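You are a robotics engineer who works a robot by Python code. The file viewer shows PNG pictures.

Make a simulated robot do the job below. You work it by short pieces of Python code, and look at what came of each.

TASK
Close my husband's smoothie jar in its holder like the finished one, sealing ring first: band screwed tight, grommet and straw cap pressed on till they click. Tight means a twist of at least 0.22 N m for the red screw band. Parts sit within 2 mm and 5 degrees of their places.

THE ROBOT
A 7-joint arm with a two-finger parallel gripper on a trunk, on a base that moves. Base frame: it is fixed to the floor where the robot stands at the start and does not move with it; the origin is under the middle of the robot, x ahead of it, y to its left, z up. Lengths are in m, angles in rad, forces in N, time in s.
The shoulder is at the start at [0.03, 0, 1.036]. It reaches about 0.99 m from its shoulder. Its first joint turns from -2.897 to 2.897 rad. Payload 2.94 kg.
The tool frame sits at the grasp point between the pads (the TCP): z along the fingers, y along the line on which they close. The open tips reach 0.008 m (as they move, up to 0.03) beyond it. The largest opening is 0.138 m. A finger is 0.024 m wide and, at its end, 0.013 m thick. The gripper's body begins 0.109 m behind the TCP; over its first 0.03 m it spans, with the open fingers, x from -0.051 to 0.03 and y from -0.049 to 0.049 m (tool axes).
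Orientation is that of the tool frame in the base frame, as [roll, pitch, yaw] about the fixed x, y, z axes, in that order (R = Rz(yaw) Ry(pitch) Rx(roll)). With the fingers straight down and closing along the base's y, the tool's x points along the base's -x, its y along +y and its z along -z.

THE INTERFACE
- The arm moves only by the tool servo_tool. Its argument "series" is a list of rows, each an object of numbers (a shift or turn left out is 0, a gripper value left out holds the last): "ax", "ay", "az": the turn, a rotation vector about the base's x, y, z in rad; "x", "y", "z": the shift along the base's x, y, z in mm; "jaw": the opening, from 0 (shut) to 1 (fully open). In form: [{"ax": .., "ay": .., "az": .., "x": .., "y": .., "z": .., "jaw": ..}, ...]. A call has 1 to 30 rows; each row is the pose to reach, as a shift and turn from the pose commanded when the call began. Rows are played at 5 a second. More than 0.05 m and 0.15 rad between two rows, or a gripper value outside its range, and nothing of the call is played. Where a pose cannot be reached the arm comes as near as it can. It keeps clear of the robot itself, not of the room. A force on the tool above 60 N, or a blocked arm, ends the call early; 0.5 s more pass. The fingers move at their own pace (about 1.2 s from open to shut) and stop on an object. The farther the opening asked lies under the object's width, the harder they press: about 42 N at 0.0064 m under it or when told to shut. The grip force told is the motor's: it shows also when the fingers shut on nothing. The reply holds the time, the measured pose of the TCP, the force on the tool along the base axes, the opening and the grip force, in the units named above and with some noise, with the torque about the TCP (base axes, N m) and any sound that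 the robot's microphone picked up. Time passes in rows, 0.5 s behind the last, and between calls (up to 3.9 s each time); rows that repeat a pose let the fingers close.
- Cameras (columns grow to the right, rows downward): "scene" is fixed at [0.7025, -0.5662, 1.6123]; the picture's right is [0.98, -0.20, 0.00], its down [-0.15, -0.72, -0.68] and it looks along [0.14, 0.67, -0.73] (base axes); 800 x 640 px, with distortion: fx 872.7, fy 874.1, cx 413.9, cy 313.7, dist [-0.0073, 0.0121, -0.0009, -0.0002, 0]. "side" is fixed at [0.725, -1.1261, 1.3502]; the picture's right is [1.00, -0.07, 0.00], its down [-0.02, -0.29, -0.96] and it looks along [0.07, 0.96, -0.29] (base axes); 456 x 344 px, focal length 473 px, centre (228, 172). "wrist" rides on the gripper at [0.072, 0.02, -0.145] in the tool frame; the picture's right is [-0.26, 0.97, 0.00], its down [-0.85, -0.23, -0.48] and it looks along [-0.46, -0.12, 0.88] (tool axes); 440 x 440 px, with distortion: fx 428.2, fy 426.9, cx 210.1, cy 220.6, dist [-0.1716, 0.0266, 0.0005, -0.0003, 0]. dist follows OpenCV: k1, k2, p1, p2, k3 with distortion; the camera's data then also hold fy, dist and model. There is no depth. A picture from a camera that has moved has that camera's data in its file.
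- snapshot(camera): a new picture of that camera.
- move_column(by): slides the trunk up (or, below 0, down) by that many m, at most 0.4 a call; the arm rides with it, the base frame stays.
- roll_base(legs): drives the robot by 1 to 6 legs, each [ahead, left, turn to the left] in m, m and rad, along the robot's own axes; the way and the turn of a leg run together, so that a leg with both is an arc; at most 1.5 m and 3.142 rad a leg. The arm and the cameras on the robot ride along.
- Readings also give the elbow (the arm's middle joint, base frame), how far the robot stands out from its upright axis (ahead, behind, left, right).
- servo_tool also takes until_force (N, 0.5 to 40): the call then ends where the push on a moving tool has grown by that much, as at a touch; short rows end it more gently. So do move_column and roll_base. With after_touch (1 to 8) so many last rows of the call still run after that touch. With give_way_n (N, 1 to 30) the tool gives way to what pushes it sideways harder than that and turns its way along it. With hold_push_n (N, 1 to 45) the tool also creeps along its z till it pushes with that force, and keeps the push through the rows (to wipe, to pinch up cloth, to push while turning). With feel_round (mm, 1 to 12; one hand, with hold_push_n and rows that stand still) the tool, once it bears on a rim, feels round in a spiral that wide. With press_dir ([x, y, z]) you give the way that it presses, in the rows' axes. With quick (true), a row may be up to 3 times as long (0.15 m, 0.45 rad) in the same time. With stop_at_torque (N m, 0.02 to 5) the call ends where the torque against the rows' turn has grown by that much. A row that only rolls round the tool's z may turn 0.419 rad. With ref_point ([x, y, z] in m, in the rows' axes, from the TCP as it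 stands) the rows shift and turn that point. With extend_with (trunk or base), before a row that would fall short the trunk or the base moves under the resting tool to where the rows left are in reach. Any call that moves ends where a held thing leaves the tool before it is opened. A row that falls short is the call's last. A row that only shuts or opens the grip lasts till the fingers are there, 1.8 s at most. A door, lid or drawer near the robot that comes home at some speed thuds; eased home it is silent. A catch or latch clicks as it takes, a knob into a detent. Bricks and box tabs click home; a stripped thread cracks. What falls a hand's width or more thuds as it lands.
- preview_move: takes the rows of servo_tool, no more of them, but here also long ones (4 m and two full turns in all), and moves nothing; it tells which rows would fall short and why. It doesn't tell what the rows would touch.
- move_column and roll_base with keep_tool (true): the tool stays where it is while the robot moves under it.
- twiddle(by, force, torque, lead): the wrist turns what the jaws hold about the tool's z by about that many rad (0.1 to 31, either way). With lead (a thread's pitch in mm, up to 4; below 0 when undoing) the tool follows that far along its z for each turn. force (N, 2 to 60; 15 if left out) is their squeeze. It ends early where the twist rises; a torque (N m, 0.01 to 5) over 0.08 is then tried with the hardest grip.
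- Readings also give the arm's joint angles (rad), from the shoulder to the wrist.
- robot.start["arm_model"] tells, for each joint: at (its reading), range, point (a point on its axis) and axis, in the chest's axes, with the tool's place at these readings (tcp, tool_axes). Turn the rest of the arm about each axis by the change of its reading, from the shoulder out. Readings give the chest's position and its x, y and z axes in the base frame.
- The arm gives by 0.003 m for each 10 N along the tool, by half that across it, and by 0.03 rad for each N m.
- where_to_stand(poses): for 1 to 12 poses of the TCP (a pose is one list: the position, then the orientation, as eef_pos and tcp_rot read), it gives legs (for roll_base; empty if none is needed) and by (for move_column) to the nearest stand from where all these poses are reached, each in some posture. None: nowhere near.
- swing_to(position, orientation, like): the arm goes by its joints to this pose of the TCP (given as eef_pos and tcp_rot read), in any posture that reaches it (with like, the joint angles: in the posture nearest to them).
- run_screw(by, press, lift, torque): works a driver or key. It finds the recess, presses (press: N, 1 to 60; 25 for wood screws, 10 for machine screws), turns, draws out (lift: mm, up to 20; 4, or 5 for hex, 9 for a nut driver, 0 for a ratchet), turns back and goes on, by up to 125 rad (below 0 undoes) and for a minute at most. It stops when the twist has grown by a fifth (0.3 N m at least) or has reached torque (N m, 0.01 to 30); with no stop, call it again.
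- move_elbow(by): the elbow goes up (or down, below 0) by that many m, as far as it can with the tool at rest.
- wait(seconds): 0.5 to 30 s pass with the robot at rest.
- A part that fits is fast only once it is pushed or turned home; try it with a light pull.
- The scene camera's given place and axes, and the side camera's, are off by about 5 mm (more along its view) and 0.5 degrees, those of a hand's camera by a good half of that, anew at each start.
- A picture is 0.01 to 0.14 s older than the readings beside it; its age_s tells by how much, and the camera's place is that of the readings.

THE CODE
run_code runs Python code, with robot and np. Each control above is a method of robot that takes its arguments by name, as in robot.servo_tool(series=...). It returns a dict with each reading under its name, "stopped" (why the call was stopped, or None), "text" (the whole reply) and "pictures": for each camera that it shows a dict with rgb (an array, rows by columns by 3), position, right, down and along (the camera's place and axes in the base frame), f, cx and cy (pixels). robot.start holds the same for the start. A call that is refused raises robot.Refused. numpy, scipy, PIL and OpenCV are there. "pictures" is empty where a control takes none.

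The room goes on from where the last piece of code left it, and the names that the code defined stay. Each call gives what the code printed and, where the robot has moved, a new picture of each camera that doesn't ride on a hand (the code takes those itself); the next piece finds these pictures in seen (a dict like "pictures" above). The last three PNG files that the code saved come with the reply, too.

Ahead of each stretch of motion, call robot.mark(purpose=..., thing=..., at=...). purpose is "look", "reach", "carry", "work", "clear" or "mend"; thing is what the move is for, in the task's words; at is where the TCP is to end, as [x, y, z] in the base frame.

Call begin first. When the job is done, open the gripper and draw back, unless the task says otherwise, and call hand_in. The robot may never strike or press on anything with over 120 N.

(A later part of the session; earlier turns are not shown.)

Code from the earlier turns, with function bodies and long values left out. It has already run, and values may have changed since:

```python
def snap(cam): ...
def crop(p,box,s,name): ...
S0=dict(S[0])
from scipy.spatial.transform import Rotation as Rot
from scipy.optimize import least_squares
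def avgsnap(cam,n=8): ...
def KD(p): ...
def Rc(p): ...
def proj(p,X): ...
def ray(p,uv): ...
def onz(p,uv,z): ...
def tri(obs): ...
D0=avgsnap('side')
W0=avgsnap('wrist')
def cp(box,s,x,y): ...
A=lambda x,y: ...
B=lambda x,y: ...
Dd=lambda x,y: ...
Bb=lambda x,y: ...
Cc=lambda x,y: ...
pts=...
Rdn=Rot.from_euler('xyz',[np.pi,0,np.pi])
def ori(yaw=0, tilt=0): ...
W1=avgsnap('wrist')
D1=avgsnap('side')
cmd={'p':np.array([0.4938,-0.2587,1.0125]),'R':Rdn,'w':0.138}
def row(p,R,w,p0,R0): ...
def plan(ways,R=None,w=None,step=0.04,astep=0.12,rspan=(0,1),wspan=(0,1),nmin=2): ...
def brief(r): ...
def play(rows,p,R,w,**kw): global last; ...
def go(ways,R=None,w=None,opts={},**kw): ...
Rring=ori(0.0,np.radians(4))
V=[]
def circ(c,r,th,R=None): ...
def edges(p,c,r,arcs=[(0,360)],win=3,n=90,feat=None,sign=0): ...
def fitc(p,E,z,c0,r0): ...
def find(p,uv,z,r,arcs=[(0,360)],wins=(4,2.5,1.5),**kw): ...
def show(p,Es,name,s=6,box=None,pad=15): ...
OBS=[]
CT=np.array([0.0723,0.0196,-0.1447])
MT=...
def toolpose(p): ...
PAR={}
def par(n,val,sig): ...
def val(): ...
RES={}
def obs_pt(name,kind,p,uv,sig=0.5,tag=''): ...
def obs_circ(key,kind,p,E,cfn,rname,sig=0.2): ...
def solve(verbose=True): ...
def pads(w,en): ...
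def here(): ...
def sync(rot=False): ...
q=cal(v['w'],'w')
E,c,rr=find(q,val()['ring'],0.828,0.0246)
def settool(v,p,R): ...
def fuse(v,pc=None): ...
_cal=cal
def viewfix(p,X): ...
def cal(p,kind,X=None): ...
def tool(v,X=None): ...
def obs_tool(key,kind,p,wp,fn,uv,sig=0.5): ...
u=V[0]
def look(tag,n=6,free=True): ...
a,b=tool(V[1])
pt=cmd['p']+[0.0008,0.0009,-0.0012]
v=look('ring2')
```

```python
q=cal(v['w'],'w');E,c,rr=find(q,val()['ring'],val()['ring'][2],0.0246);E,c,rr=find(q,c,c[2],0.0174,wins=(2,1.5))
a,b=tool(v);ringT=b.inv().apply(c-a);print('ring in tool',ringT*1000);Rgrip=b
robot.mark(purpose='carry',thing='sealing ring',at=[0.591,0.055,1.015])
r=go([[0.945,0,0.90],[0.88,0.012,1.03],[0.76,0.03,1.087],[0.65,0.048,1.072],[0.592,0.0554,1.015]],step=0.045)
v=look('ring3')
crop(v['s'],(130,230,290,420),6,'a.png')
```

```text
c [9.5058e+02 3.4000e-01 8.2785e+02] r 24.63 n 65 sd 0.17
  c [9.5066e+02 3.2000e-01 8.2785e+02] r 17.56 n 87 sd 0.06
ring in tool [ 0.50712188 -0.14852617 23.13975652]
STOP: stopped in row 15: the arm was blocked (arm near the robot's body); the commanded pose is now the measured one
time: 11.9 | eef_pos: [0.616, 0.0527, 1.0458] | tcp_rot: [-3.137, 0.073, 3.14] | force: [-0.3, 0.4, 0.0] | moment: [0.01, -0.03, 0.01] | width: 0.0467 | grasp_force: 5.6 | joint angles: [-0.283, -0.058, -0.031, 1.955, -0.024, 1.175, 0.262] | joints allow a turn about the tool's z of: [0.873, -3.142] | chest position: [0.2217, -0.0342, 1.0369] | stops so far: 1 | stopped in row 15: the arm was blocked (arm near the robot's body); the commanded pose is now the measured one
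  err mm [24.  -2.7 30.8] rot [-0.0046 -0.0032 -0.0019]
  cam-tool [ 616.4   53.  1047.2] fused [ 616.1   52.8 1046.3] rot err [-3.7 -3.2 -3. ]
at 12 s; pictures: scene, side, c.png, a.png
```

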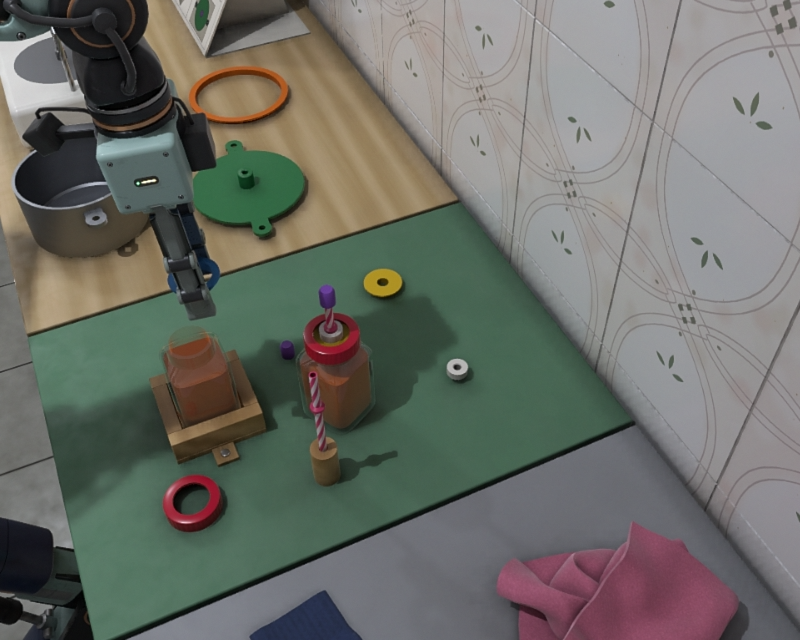

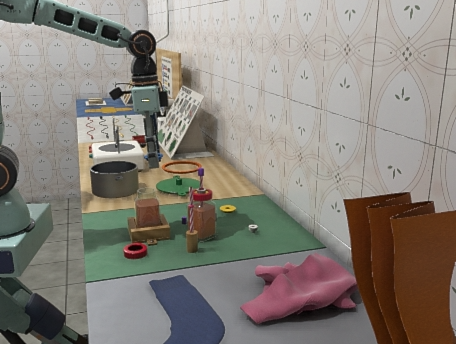

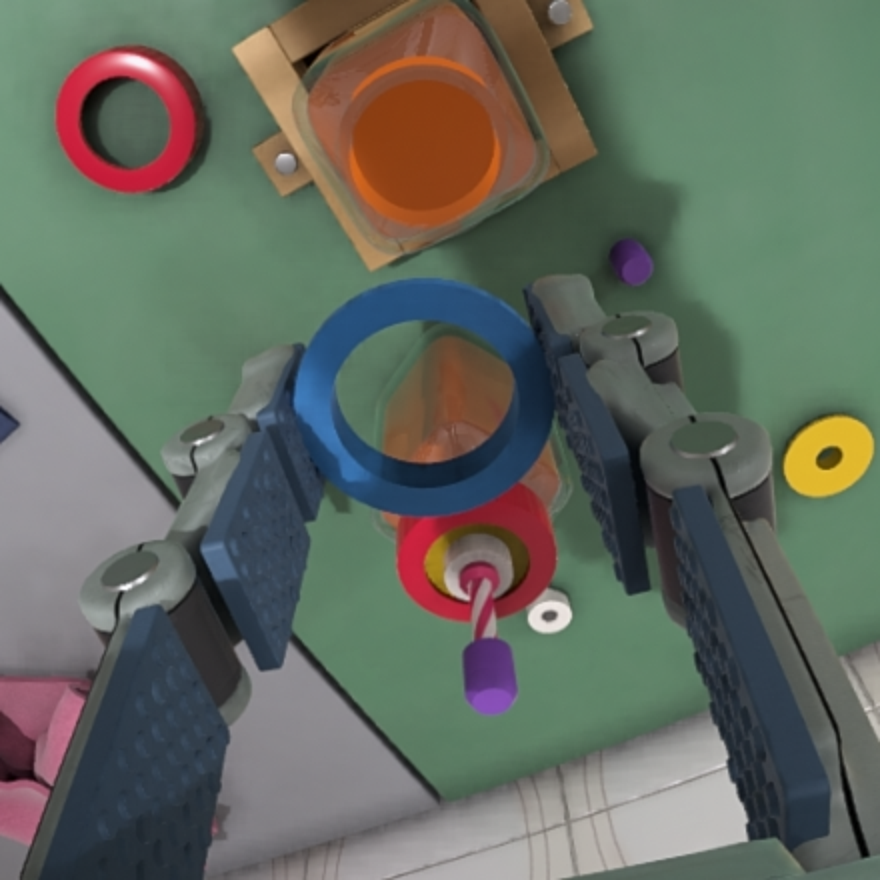

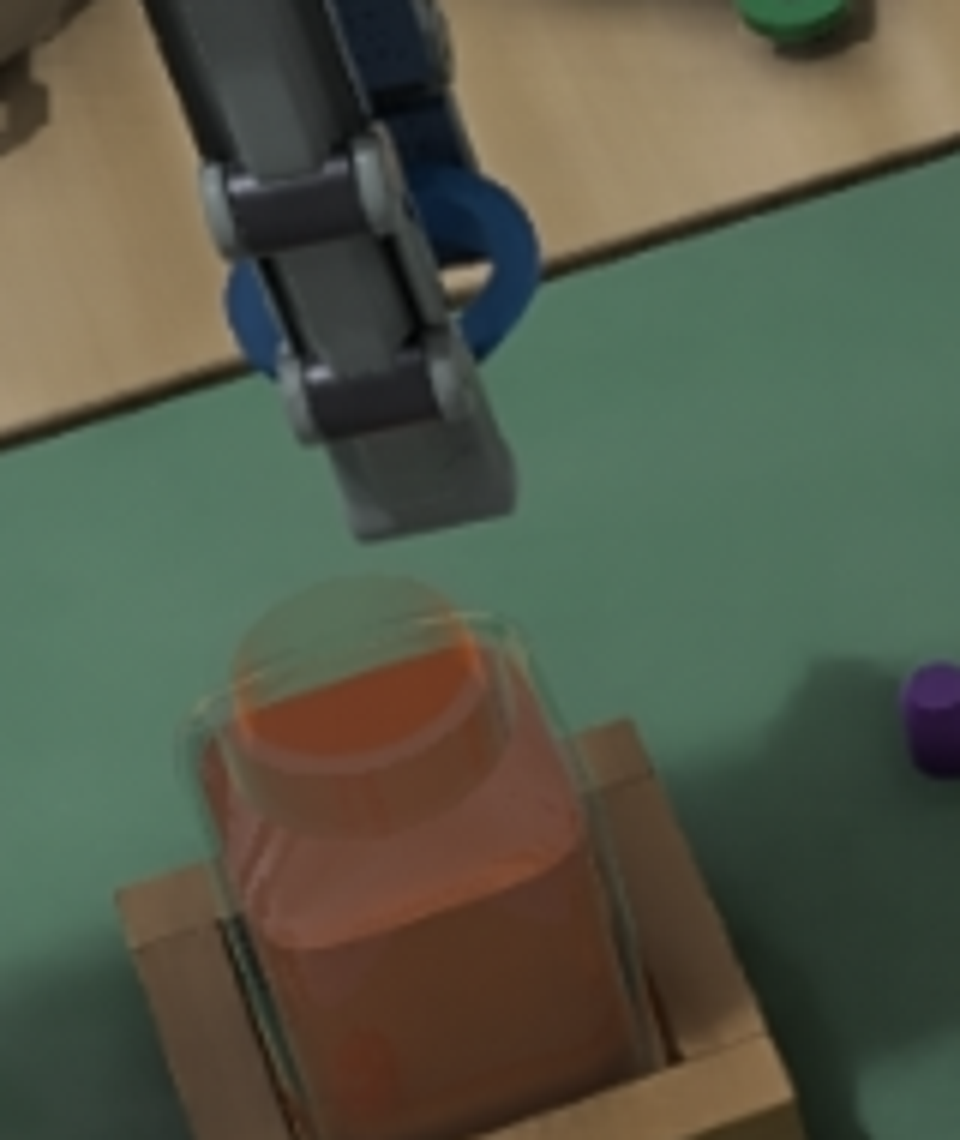

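```python
print(r['text'])
cmd['p']=v['tp'].copy();cmd['R']=v['tR']
def prev(*poses):
    t=robot.preview_move(series=[row(p,R,None,cmd['p'],cmd['R']) for p,R in poses])['text'];print([np.round(p,3).tolist() for p,R in poses],t)
for p in ([0.61,0.055,1.0],[0.592,0.055,1.015],[0.592,0.055,0.96],[0.592,0.055,1.1],[0.571,-0.06,0.85],[0.571,-0.06,1.0]):
    prev((p,Rring))
def fit3d(q,c,R,rs,arcs=None,wins=(4,2.5,1.5),n=90):
    # full pose of concentric coplanar circles with known radii
    for win in wins:
        l=dict(q);l['position']=R.inv().apply(q['position']-c);l['right'],l['down'],l['along']=R.inv().apply(Rc(q))
        Es=[edges(l,[0,0,0],r_,[(0,360)] if arcs is None else arcs[i],win,n) for i,r_ in enumerate(rs)];Ds=[ray(q,E) for E in Es]
        def f(x):
            cc=c+x[:3];nn=(Rot.from_rotvec([x[3],x[4],0])*R).apply([0,0,1])
            return np.concatenate([(np.linalg.norm(q['position']+d*(((cc-q['position'])@nn)/(d@nn))[:,None]-cc,axis=1)-r_)*1000 for d,r_ in zip(Ds,rs)])
        o=least_squares(f,np.zeros(5),loss='cauchy',f_scale=0.15,x_scale=[1e-3]*3+[.03]*2);c=c+o.x[:3];R=Rot.from_rotvec([o.x[3],o.x[4],0])*R
    print('  c',(c*1000).round(1),'tilt deg',np.degrees(R.as_rotvec()).round(1),'sd',round(1.48*np.median(np.abs(o.fun)),2));return c,R,Es
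for u,uv,z in ((V[2],[212,182],0.828),(V[3],[212,197],1.034)):
    q=cal(u['w'],'w');c,Rr,Es=fit3d(q,onz(q,uv,z)[0],Rot.identity(),[0.0246,0.01755]);a,b=tool(u);print(b.inv().apply(c-a)*1000)
show(q,Es,'a.png',5,pad=30)
crop(v['w'],(105,0,305,145),6,'b.png');crop(v['w'],(185,230,305,365),8,'c.png')
```

```text
time: 11.9
eef_pos: [0.616, 0.0527, 1.0458]
tcp_rot: [-3.137, 0.073, 3.14]
force: [-0.3, 0.4, 0.0]
moment: [0.01, -0.03, 0.01]
width: 0.0467
grasp_force: 5.6
joint angles: [-0.283, -0.058, -0.031, 1.955, -0.024, 1.175, 0.262]
elbow: [0.2634, -0.0314, 1.397]
joints allow a turn about the tool's z of: [0.873, -3.142]
trunk travel left (down, up): [-0.257, 0.197]
robot x, y, heading: [0.2176, -0.0335, 0.0]
stands out: [0.437, 0.283, 0.283, 0.283]
chest position: [0.2217, -0.0342, 1.0369]
chest axes: [[1.0, 0.0, 0.0003], [0.0, 1.0, -0.0001], [-0.0003, 0.0001, 1.0]]
stops so far: 1
stopped in row 15: the arm was blocked (arm near the robot's body); the commanded pose is now the measured one
[[0.61, 0.055, 1.0]] every row is in reach
[[0.592, 0.055, 1.015]] every row is in reach
[[0.592, 0.055, 0.96]] every row is in reach
[[0.592, 0.055, 1.1]] every row is in reach
[[0.571, -0.06, 0.85]] every row is in reach
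[[0.571, -0.06, 1.0]] every row is in reach
  c [9.507e+02 3.000e-01 8.277e+02] tilt deg [-0.5 -0.3  0. ] sd 0.06
[ 0.46172878 -0.15157235 23.31094626]
  c [ 617.5   52.4 1029.4] tilt deg [1.1 3.  0. ] sd 0.14
[-0.09388137 -0.3701543  16.93337513]
a.png (120, 108, 304, 273) 5
at 12 s; pictures: scene, side, a.png, b.png, c.png
```

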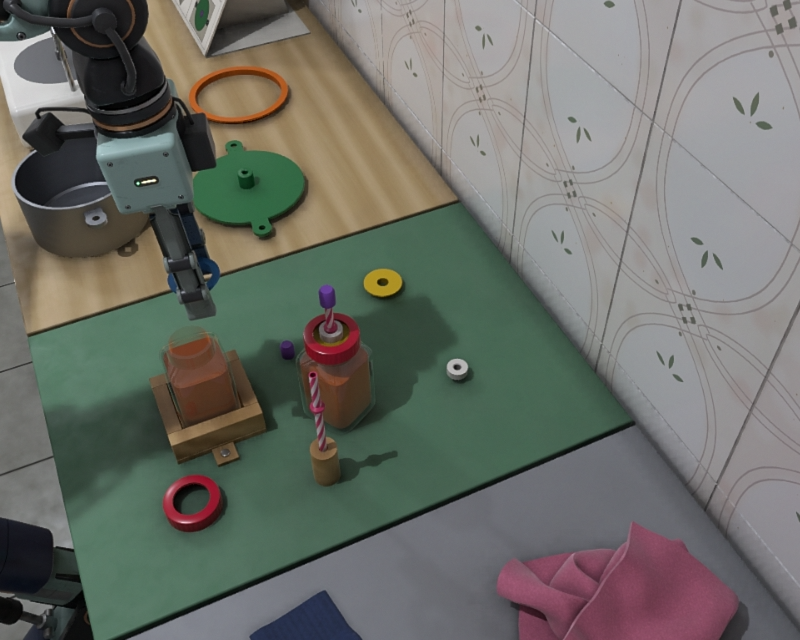

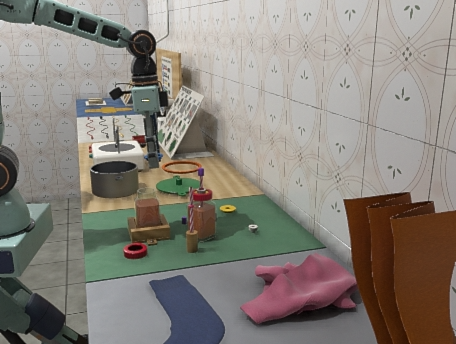

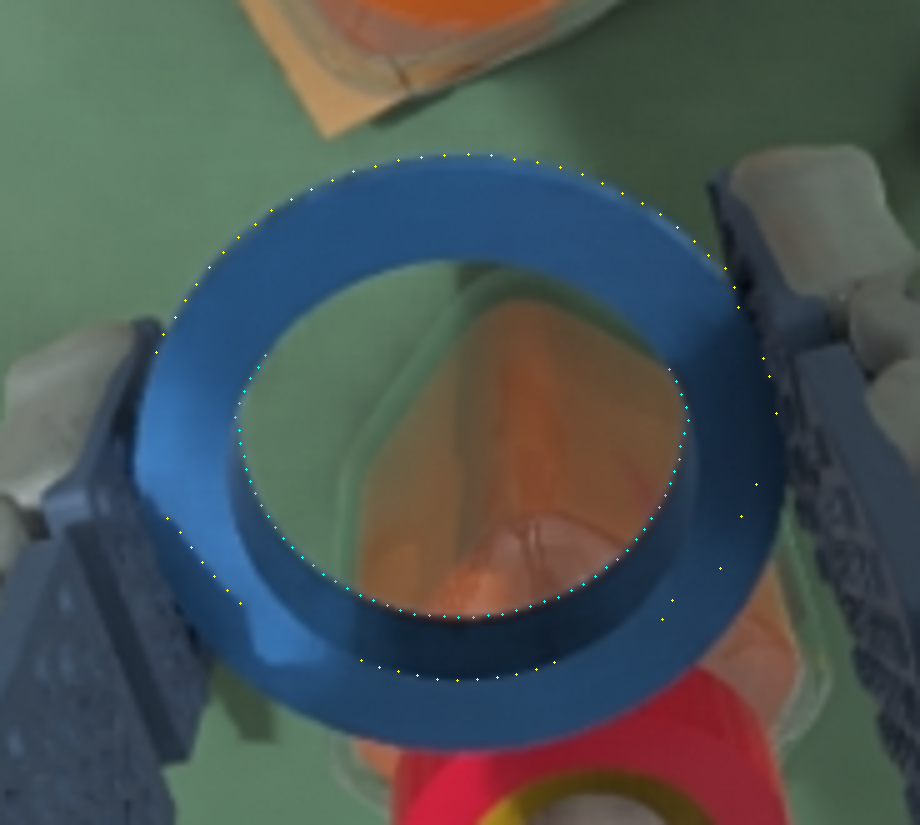

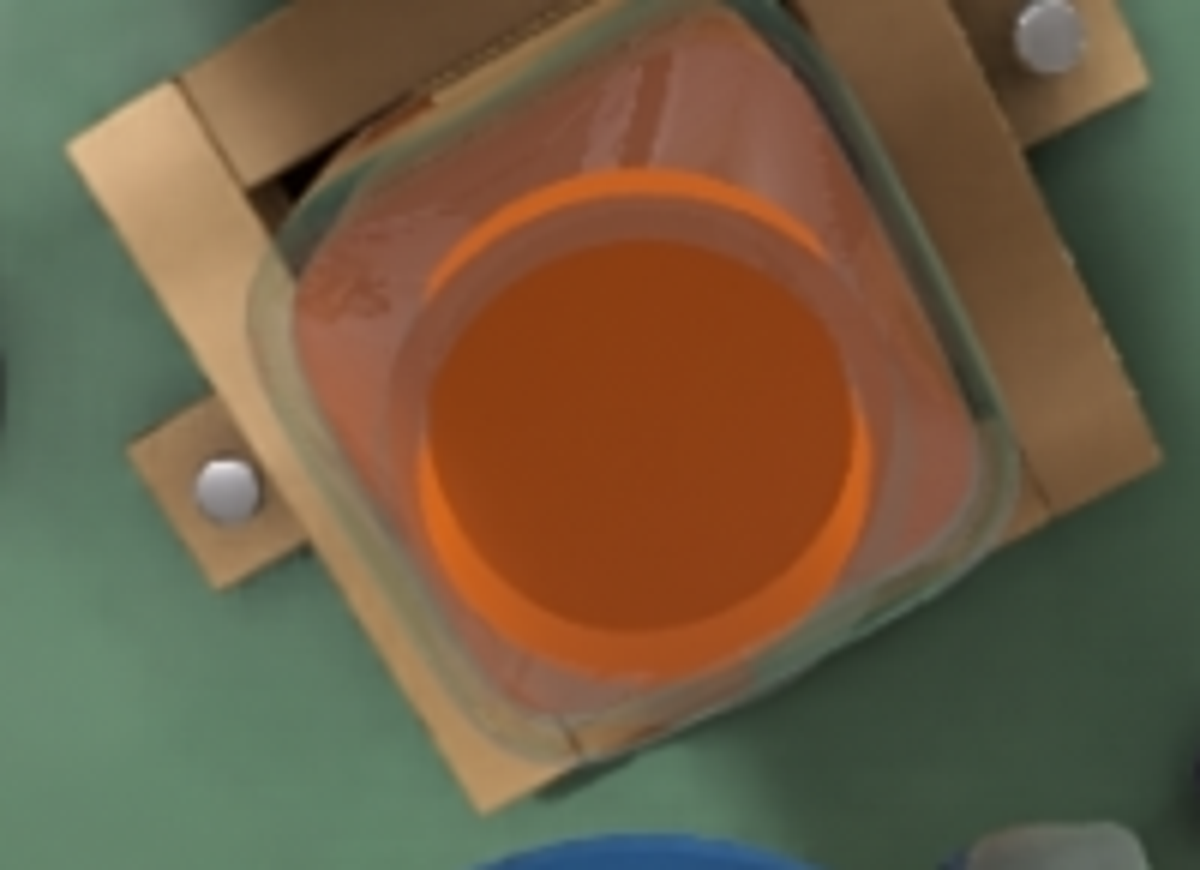

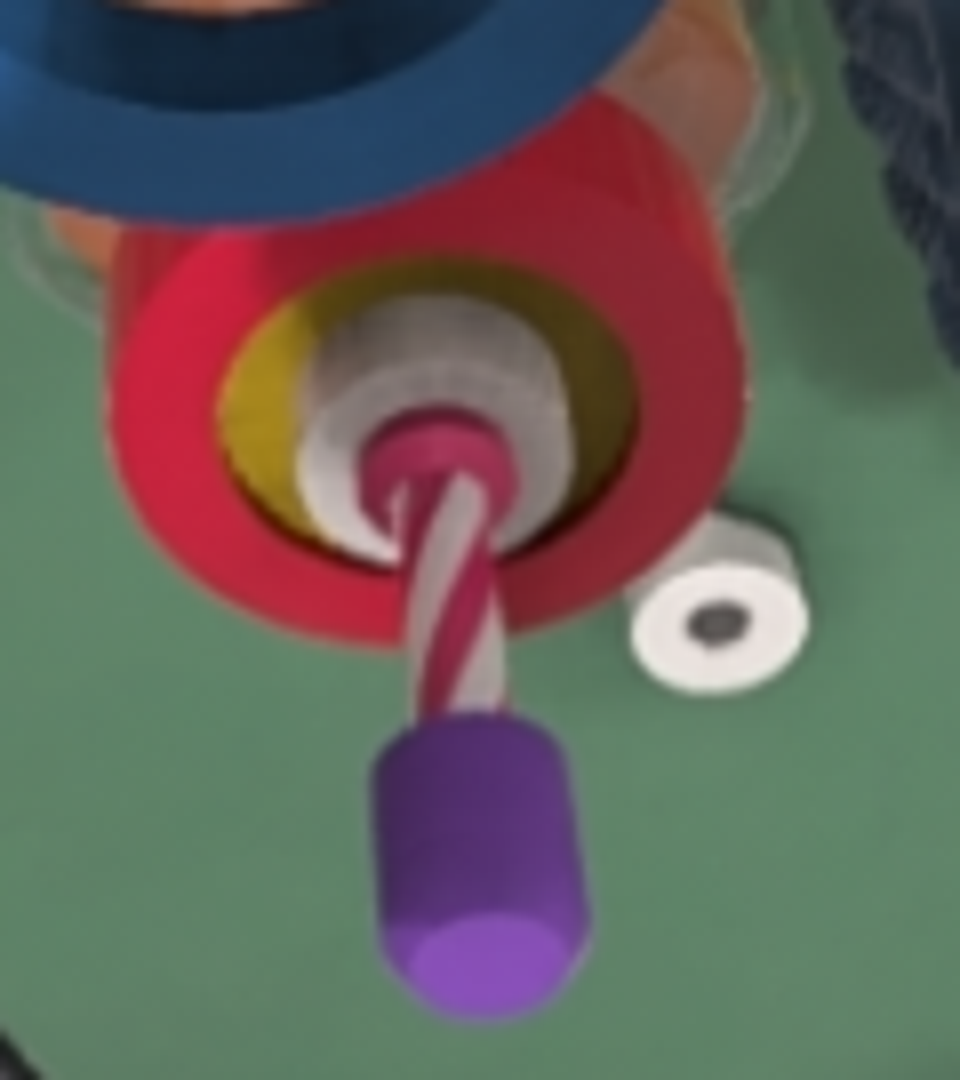

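```python
u=V[3];q=cal(u['w'],'w');c,Rr,Es=fit3d(q,onz(q,[212.5,201.5],1.038)[0],Rot.identity(),[0.0246,0.01755]);a,b=tool(u);print(b.inv().apply(c-a)*1000)
show(q,Es,'a.png',5,pad=30)
Wb=lambda x,y:cp((105,0),6,x,y);Wc=lambda x,y:cp((185,230),8,x,y)
for k,uv in dict(h2=Wb(66,150),h3=Wb(484,815),h4=Wb(1163,460),screw=Wb(227,490),fcap=Wc(487,967),fgrom=Wc(437,470),grom=Wc(719,625),lid=np.array([414,227.7])).items():
    print(k,(proj(q,val()[k])[0]-uv).round(1));obs_pt(k,'w',u['w'],uv,0.6,'r3')
solve(['tw','rw','ts','rs','jar','band','lid','cap','grom','fcap','fgrom','straw'])
X=val();q=cal(u['w'],'w');qs=cal(S0,'s');qs3=cal(u['s'],'s')
Ej,c,rr=find(q,Wb(645,460),X['jar'][2],0.0205,wins=(2,1.5,1.5))
Ejs,c2,rr=find(qs3,c,X['jar'][2],rr,wins=(2,1.5,1.2))
Eb,c,rr=find(q,[62,60.5],X['band'][2],0.018,wins=(2,1.5,1.5));Ebs,c,rr=find(qs,pts['band'][0],X['band'][2],0.018,wins=(2,1.5,1.5))
El,c,rr=find(q,X['lid'],X['lid'][2],0.0245);Els,c,rr=find(qs,X['lid'],X['lid'][2],0.0245)
show(q,[Ej,Eb],'b.png',5,(20,10,290,130));show(qs3,[Ejs,Ebs],'c.png',7)
```

```text
c [ 615.5   52.6 1039.4] tilt deg [ 0.1 -3.7 -0. ] sd 0.12
[ 1.08033123 -0.1682112   6.8214263 ]
a.png (116, 121, 307, 287) 5
h2 [-6.4  0.6]
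h3 [-5.3 -0.5]
h4 [-4.2 -1.4]
screw [-4.7 -0.5]
fcap [-4.8 -0.3]
fgrom [-2.4 -2.7]
grom [-1.8 -0.6]
lid [-1.2 -0.7]
ts [-1.2 -3.5  4.1] +- [2.9 2.9 3.2]
rs [ 1.8  2.4 -5.2] +- [3.1 3.  2.2]
tw [-1.1  0.4  7.9] +- [0.6 0.6 1. ]
rw [-7.5 -0.1  0.7] +- [2.8 3.  1.2]
lid [817.  218.2 827.5] +- [0.9 1.5 1.7]
grom [875.5  57.5 835.2] +- [0.7 1.1 1.6]
band [570.8 -57.3 836. ] +- [0.8 1.8 2.3]
cap [687.1 128.6 838.5] +- [0.8 2.7 2.9]
straw [709.6 -43.2 984.7] +- [0.7 1.9 2. ]
fcap [ 735.7   41.2 1007.5] +- [0.6 0.7 1. ]
fgrom [735.8  41.3 950.7] +- [0.6 0.7 1.1]
jar [592.8  58.8 943.2] +- [0.8 2.4 2.4]
{'jard': 1.6, 'ringW0': 2.0, 'ringW1': 1.6}
  c [591.81  60.6  943.23] r 20.51 n 77 sd 0.09
  c [591.43  61.35 943.23] r 20.44 n 81 sd 0.21
  c [569.96 -54.41 836.03] r 18.49 n 84 sd 0.11
  c [570.13 -56.19 836.03] r 18.57 n 89 sd 0.16
  c [817.63 218.08 827.53] r 24.67 n 90 sd 0.2
  c [817.15 218.31 827.53] r 24.56 n 87 sd 0.19
b.png (20, 10, 290, 130) 5
c.png (153, 309, 224, 529) 7
at 12 s; pictures: a.png, b.png, c.png
```

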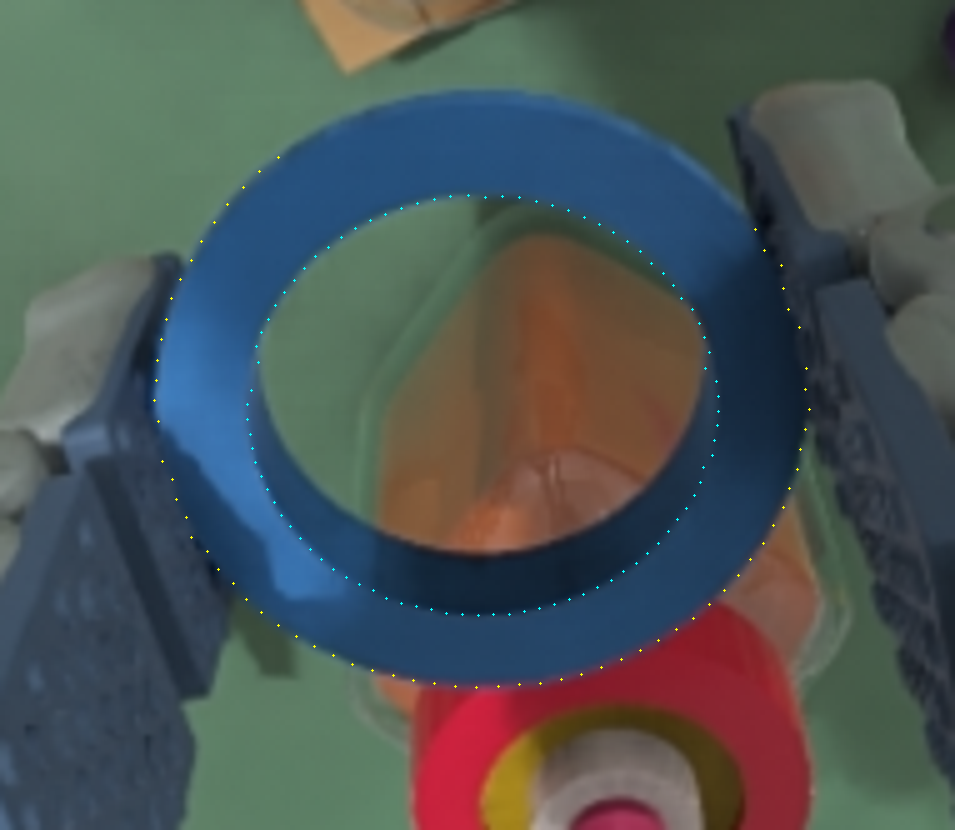

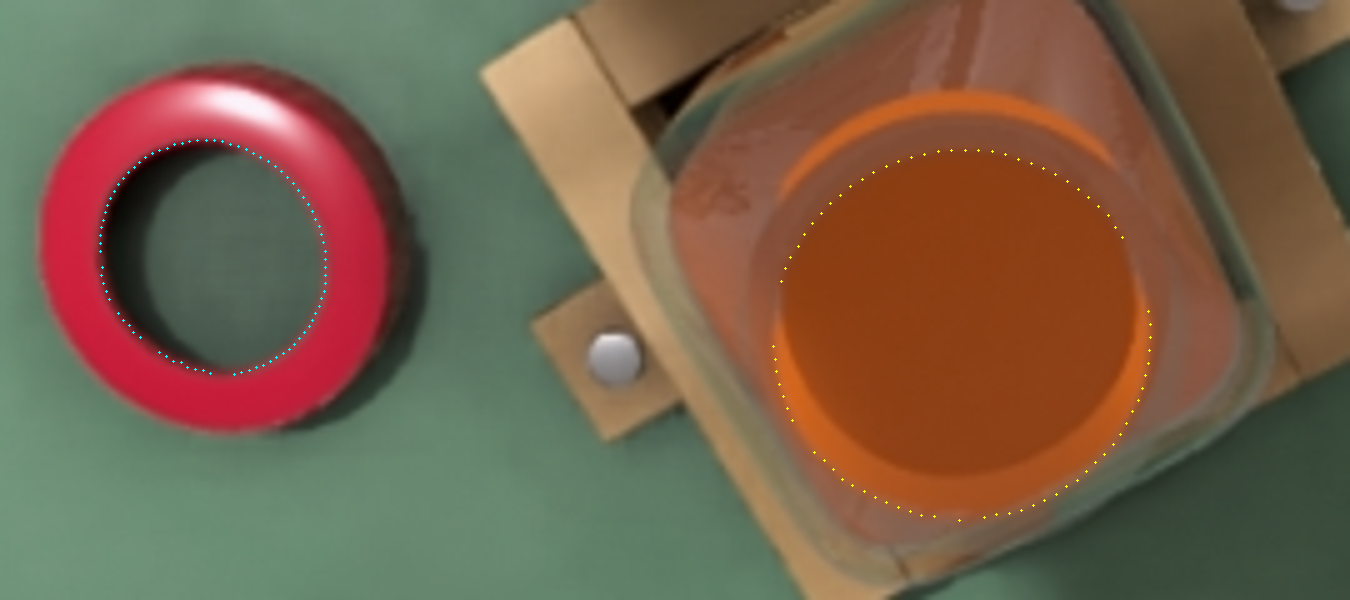

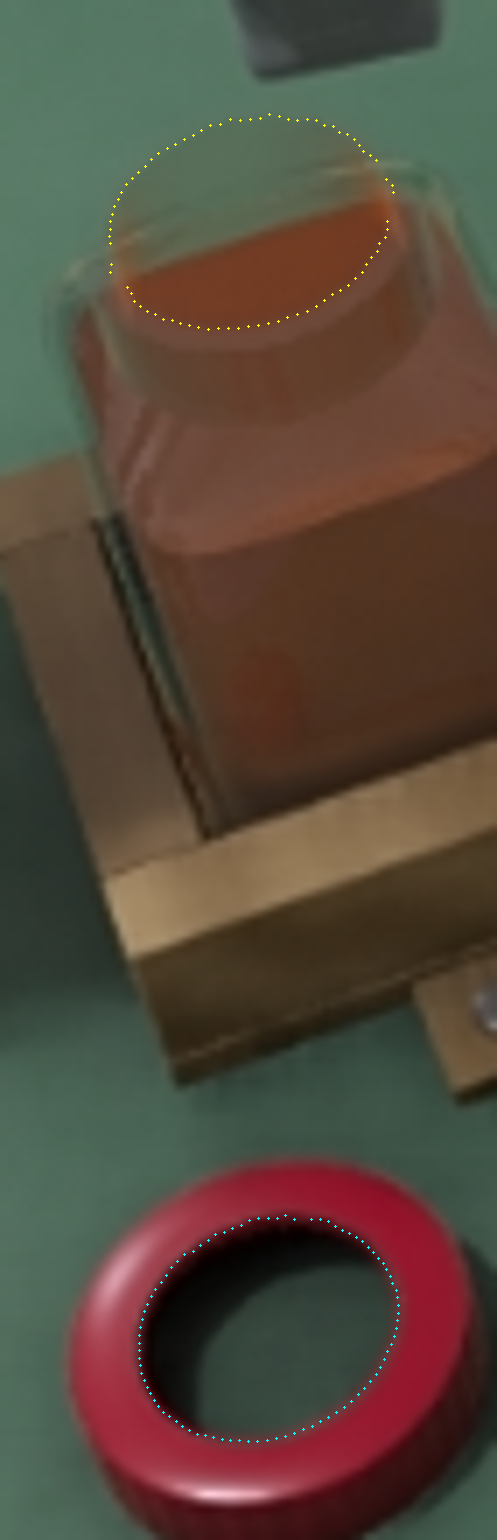

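```python
for k in('jars','bands','lids','lidwr3'):RES.pop(k)
par('r_jar',0.0205,0.002);par('r_bandi',0.0185,0.002);par('r_lid',0.0246,0.002)
obs_circ('jarW','w',u['w'],Ej,'jar','r_jar');obs_circ('jarS','s',u['s'],Ejs,'jar','r_jar',0.25)
obs_circ('bandW','w',u['w'],Eb,'band','r_bandi',0.3);obs_circ('bandS','s',S0,Ebs,'band','r_bandi',0.3)
obs_circ('lidW','w',u['w'],El,'lid','r_lid',0.3);obs_circ('lidS','s',S0,Els,'lid','r_lid',0.3)
solve(['tw','rw','fw','ts','rs','jar','band','lid','cap','grom','fcap','fgrom','straw','r_jar','vtring3','ring'])
X=val()
def toolcam(wp):
    q=cal(wp,'w');a,b=toolpose(viewfix(wp,val()));l=dict(q);l['position']=b.inv().apply(q['position']-a);l['right'],l['down'],l['along']=b.inv().apply(Rc(q));return l
def onax(p,uv,ax,x):
    d=ray(p,uv);t=(x-p['position'][ax])/d[:,ax];return ((p['position']+d*t[:,None])*1000).round(1)
l=toolcam(V[0]['w'])
La=lambda x,y:cp((80,165),10,x,y);Ra=lambda x,y:cp((275,120),10,x,y)
print('near L',onax(l,[La(465,137),La(445,190),La(288,497),La(232,600)],0,0.0121));print('far L',onax(l,[La(652,625),La(635,645),La(503,1035)],0,-0.0121))
print('near R',onax(l,[Ra(136,175),Ra(333,465),Ra(385,540),Ra(700,1030)],0,0.0121));print('far R',onax(l,[Ra(232,705),Ra(432,1043)],0,-0.0121))
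q=cal(u['w'],'w')
E,c,rr=find(q,X['jar'],X['jar'][2],0.0246,wins=(1.5,1.2))
show(q,[E],'a.png',8)
crop(V[3]['w'],(70,160,180,290),8,'b.png');crop(V[2]['w'],(70,160,180,290),8,'c.png')
```

```text
ts [-0.7 -3.4  4.8] +- [2.7 2.5 3.1]
rs [ 1.7  2.9 -5. ] +- [2.7 2.9 1.8]
tw [-1.   0.4  7.9] +- [0.5 0.6 1. ]
rw [-7.3  0.9  0.8] +- [2.7 2.6 1.2]
fw [-0.2] +- [2.6]
ring [ 9.503e+02 -2.000e-01  8.282e+02] +- [0.6 0.4 1. ]
lid [817.  217.4 828.3] +- [0.7 1.3 1.5]
grom [875.4  57.3 835.5] +- [0.7 1.  1.5]
band [570.1 -55.2 834.5] +- [0.6 0.7 1.2]
cap [687.1 128.2 838.9] +- [0.7 2.6 2.8]
straw [709.7 -43.3 984.8] +- [0.6 1.8 2. ]
fcap [ 735.8   41.1 1007.5] +- [0.6 0.6 1. ]
fgrom [735.8  41.2 950.8] +- [0.6 0.7 1.1]
jar [591.7  60.6 944. ] +- [0.5 0.6 1. ]
vtring3 [-0.4 -0.2 -0.1] +- [0.5 0.6 0.5]
r_jar [20.4] +- [0.1]
{'ringW0': 2.0, 'ringW1': 1.6, 'jarW': 1.9, 'jarS': 1.7}
near L [[ 12.1 -34.5  28. ]
 [ 12.1 -34.3  22.2]
 [ 12.1 -35.   -5. ]
 [ 12.1 -35.3 -12.4]]
far L [[-12.1 -34.4  27.8]
 [-12.1 -35.   26.2]
 [-12.1 -36.   -3.9]]
near R [[ 12.1  34.7  28. ]
 [ 12.1  35.7  -5.7]
 [ 12.1  36.  -12.6]
 [ 12.1  36.8 -45.9]]
far R [[-12.1  34.3  28.1]
 [-12.1  36.1  -3.1]]
  c [591.72  60.58 943.95] r 24.46 n 62 sd 0.15
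a.png (151, 16, 272, 135) 8
at 12 s; pictures: a.png, b.png, c.png
```

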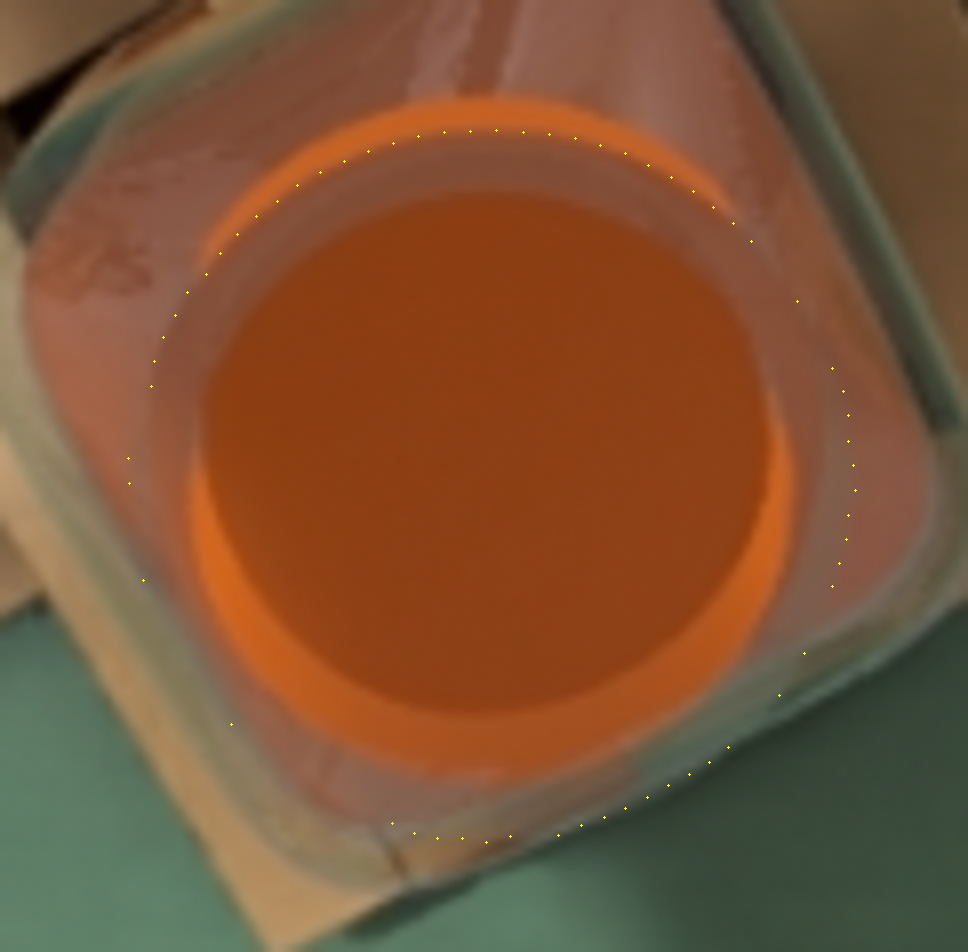

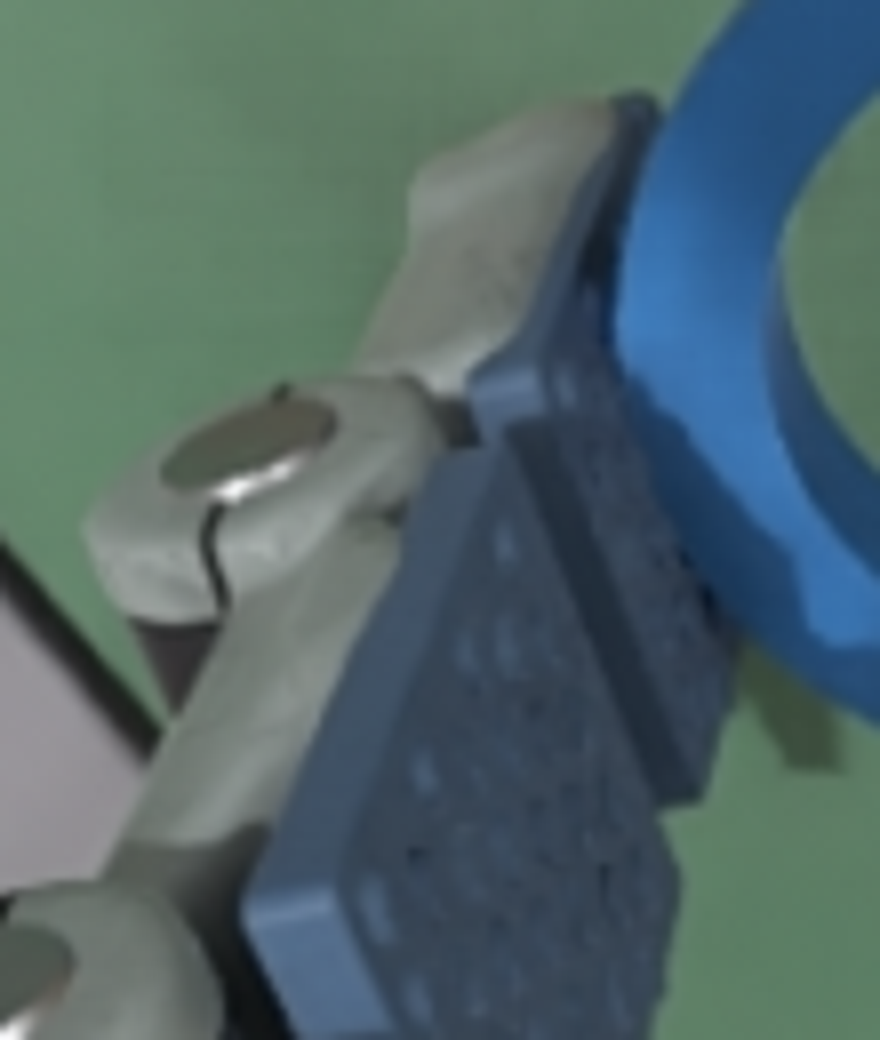

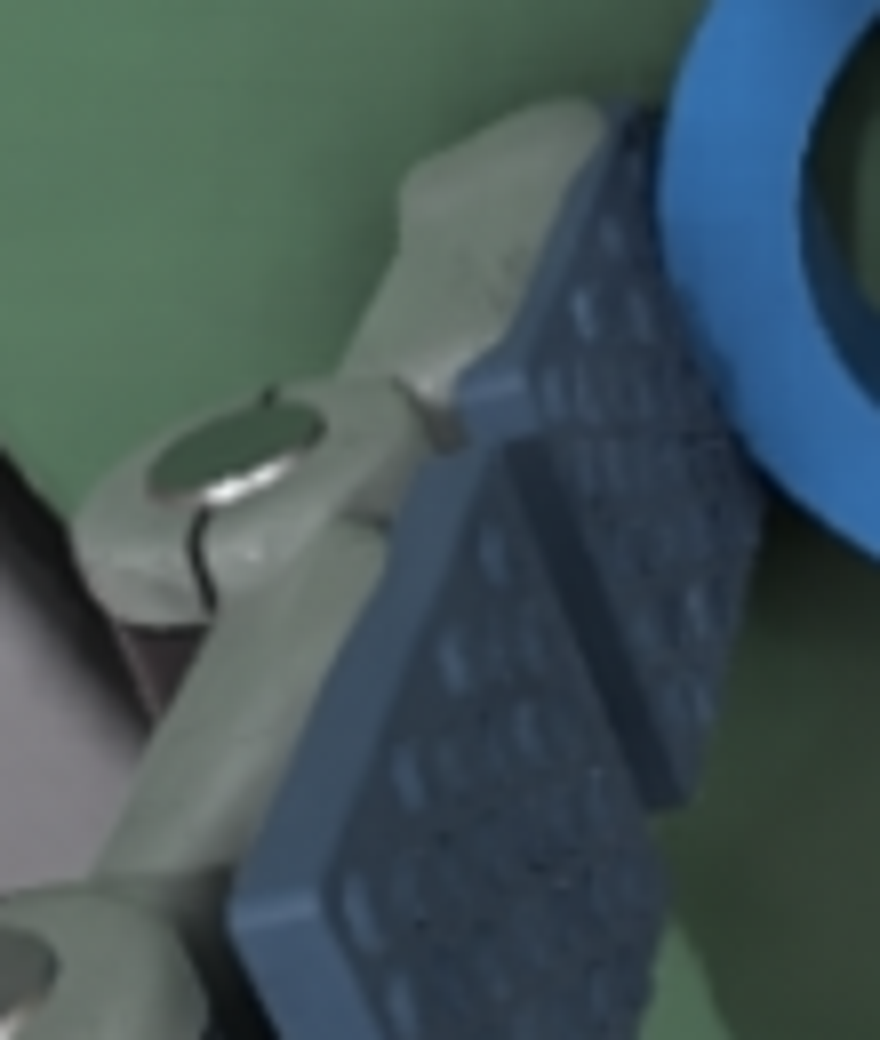

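```python
cmd['p'],cmd['R']=tool(V[3])
robot.mark(purpose='carry',thing='sealing ring',at=[0.5928,0.0608,0.978])
r=go([[0.598,0.059,1.008],[0.5928,0.0608,0.978]],Rdn,step=0.018,rspan=(0,0.8))
v=look('ring4')
a,b=tool(v);q=cal(v['w'],'w')
c,Rr,Es=fit3d(q,a+b.apply([0.001,0,0.007]),Rot.identity(),[0.0246,0.01755]);print(b.inv().apply(c-a)*1000)
th=np.radians(np.arange(0,360,6));X=val()
show(q,Es+[proj(q,circ(X['jar'],0.0204,th)),proj(q,circ(X['jar'],0.0245,th))],'a.png',6)
crop(v['s'],(140,270,260,400),8,'b.png')
```

```text
time: 13.7 | eef_pos: [0.5921, 0.0597, 0.98] | tcp_rot: [3.138, -0.002, 3.141] | force: [0.6, 0.0, -0.5] | moment: [0.02, -0.01, 0.03] | width: 0.0467 | grasp_force: 5.7 | joint angles: [-0.288, 0.0, -0.019, 2.094, 0.003, 1.049, 0.267] | joints allow a turn about the tool's z of: [2.618, -3.142] | chest position: [0.2218, -0.0342, 1.0369] | stops so far: 1
  err mm [-0.7 -1.1  2. ] rot [ 0.0036  0.002  -0.0006]
  cam-tool [592.5  59.2 979.5] fused [592.5  59.9 979.2] rot err [ 3.6  2.9 -1. ]
  c [591.2  59.9 972.8] tilt deg [0.3 1.  0. ] sd 0.12
[ 1.25864661 -0.0242069   6.38119364]
a.png (131, 105, 293, 273) 6
at 14 s; pictures: scene, side, c.png, a.png, b.png
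```

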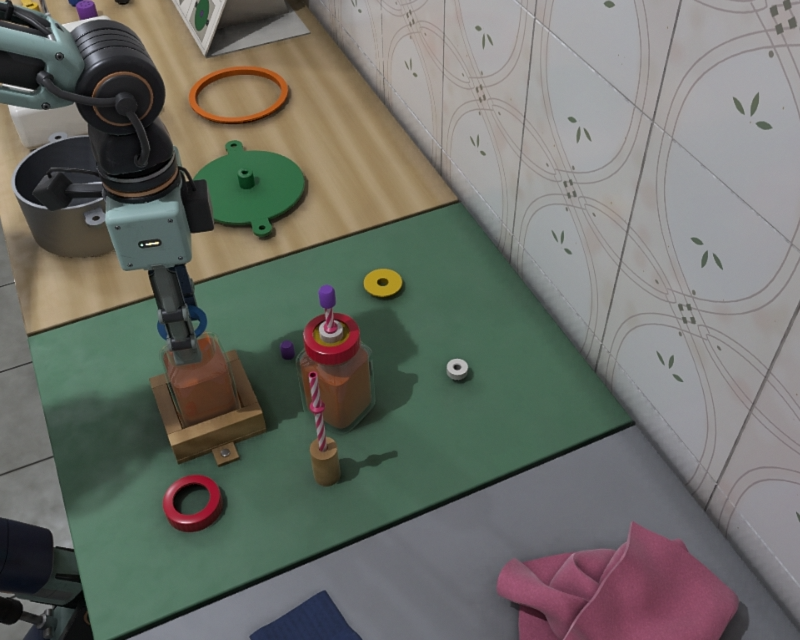

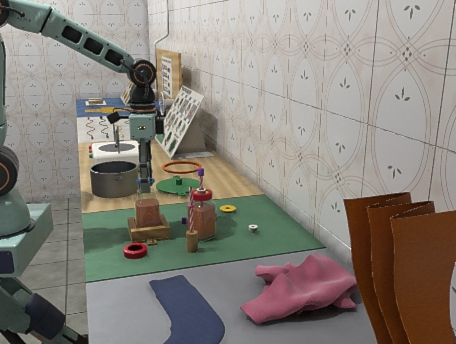

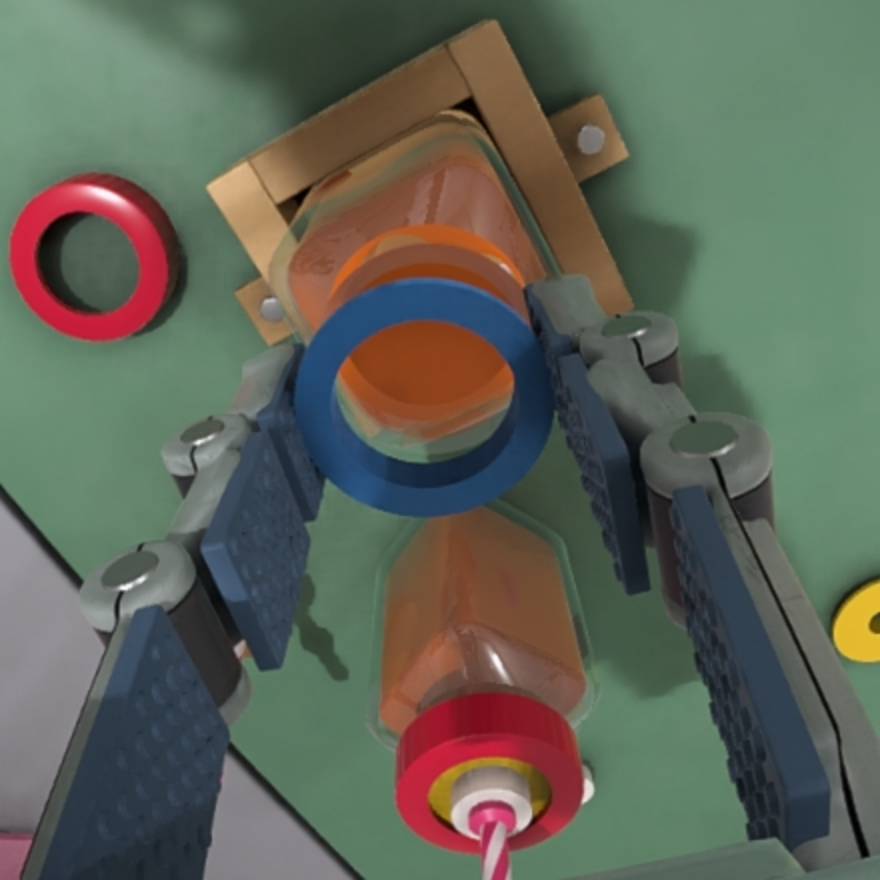

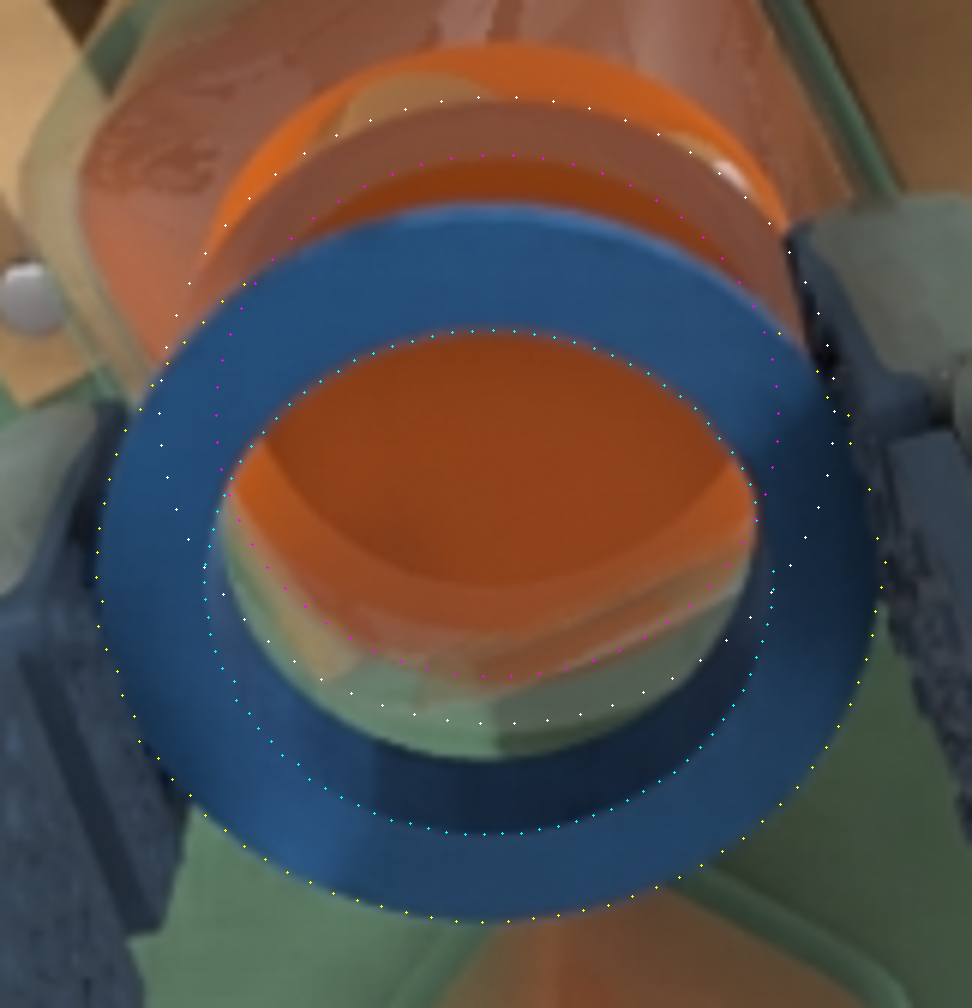

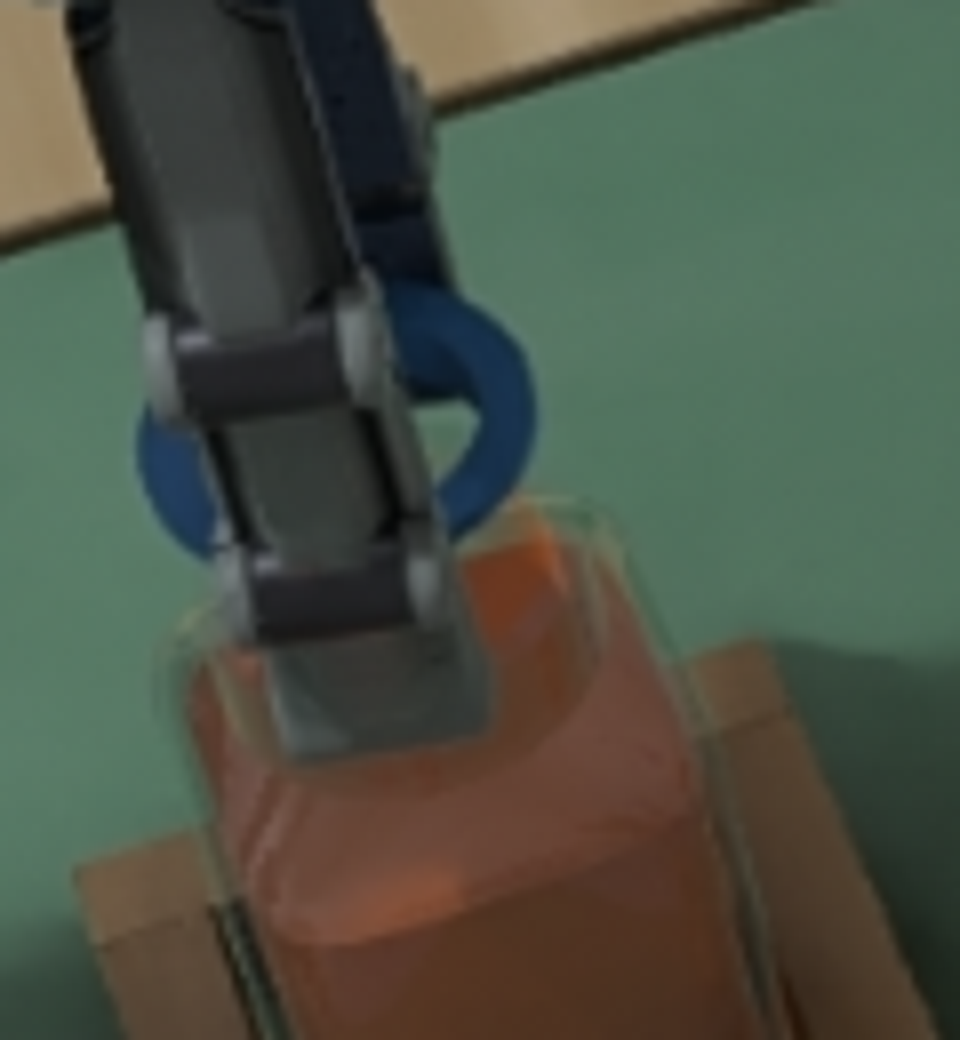

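```python
par('r_jaro',0.0245,0.002);par('r_ringi',0.01755,0.0002)
Ei,c1,_=find(q,X['jar'],X['jar'][2],0.0204,arcs=[(125,205)],wins=(1.5,))
Eo,c1,_=find(q,X['jar'],X['jar'][2],0.0245,arcs=[(110,220),(-50,20)],wins=(2,1.5))
obs_circ('jarW4','w',v['w'],Ei,'jar','r_jar',0.3);obs_circ('jaroW4','w',v['w'],Eo,'jar','r_jaro');obs_circ('jaroW3','w',V[3]['w'],E,'jar','r_jaro',0.3)
Eb,_,_=find(q,X['band'],X['band'][2],0.0185,wins=(2,1.5));obs_circ('bandW4','w',v['w'],Eb,'band','r_bandi',0.3)
par('ring4',c,0.01)
obs_circ('ring4Wo','w',v['w'],Es[0],'ring4','r_ring',0.3);obs_circ('ring4Wi','w',v['w'],Es[1],'ring4','r_ringi')
qs=cal(v['s'],'s');Ers,_,_=find(qs,c,c[2],0.0246,arcs=[(-15,50),(160,195)],wins=(2,))
obs_circ('ring4S','s',v['s'],Ers,'ring4','r_ring',0.25)
solve(['tw','rw','jar','ring4','band','vtring4','r_jaro'])
X=val();print('ring-jar',(X['ring4']-X['jar'])*1000,'tool',tool(v)[0]*1000)
show(qs,[Ers],'a.png',10)
crop(D0,(265,222,303,252),24,'b.png');crop(D0,(209,194,247,224),24,'c.png')
```

```text
c [592.59  60.82 943.95] r 20.89 n 20 sd 0.04
  c [592.31  60.92 943.95] r 24.72 n 39 sd 0.05
  c [570.55 -55.28 834.46] r 18.79 n 87 sd 0.16
  c [590.75  58.56 972.77] r 24.41 n 21 sd 0.12
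tw [-0.9  0.2  8. ] +- [0.5 0.5 0.9]
rw [-6.3  1.   0.6] +- [2.4 2.4 1.2]
band [570.3 -55.  834.9] +- [0.5 0.5 1.1]
jar [591.8  60.7 944.3] +- [0.4 0.4 0.9]
vtring4 [-0.1 -0.3 -0.7] +- [0.4 0.4 0.4]
r_jaro [24.5] +- [0.1]
ring4 [591.   59.7 972.3] +- [0.4 0.4 0.9]
{'ringW0': 2.1, 'ringW1': 1.7, 'jarW': 1.9, 'jarS': 2.0, 'jaroW3': 2.1, 'bandW4': 1.6, 'ring4Wo': 3.1, 'ring4Wi': 2.8}
ring-jar [-0.88831168 -1.0833692  27.98910333] tool [592.33808129  59.63811377 978.49116388]
a.png (141, 292, 221, 342) 10
at 14 s; pictures: a.png, b.png, c.png
```

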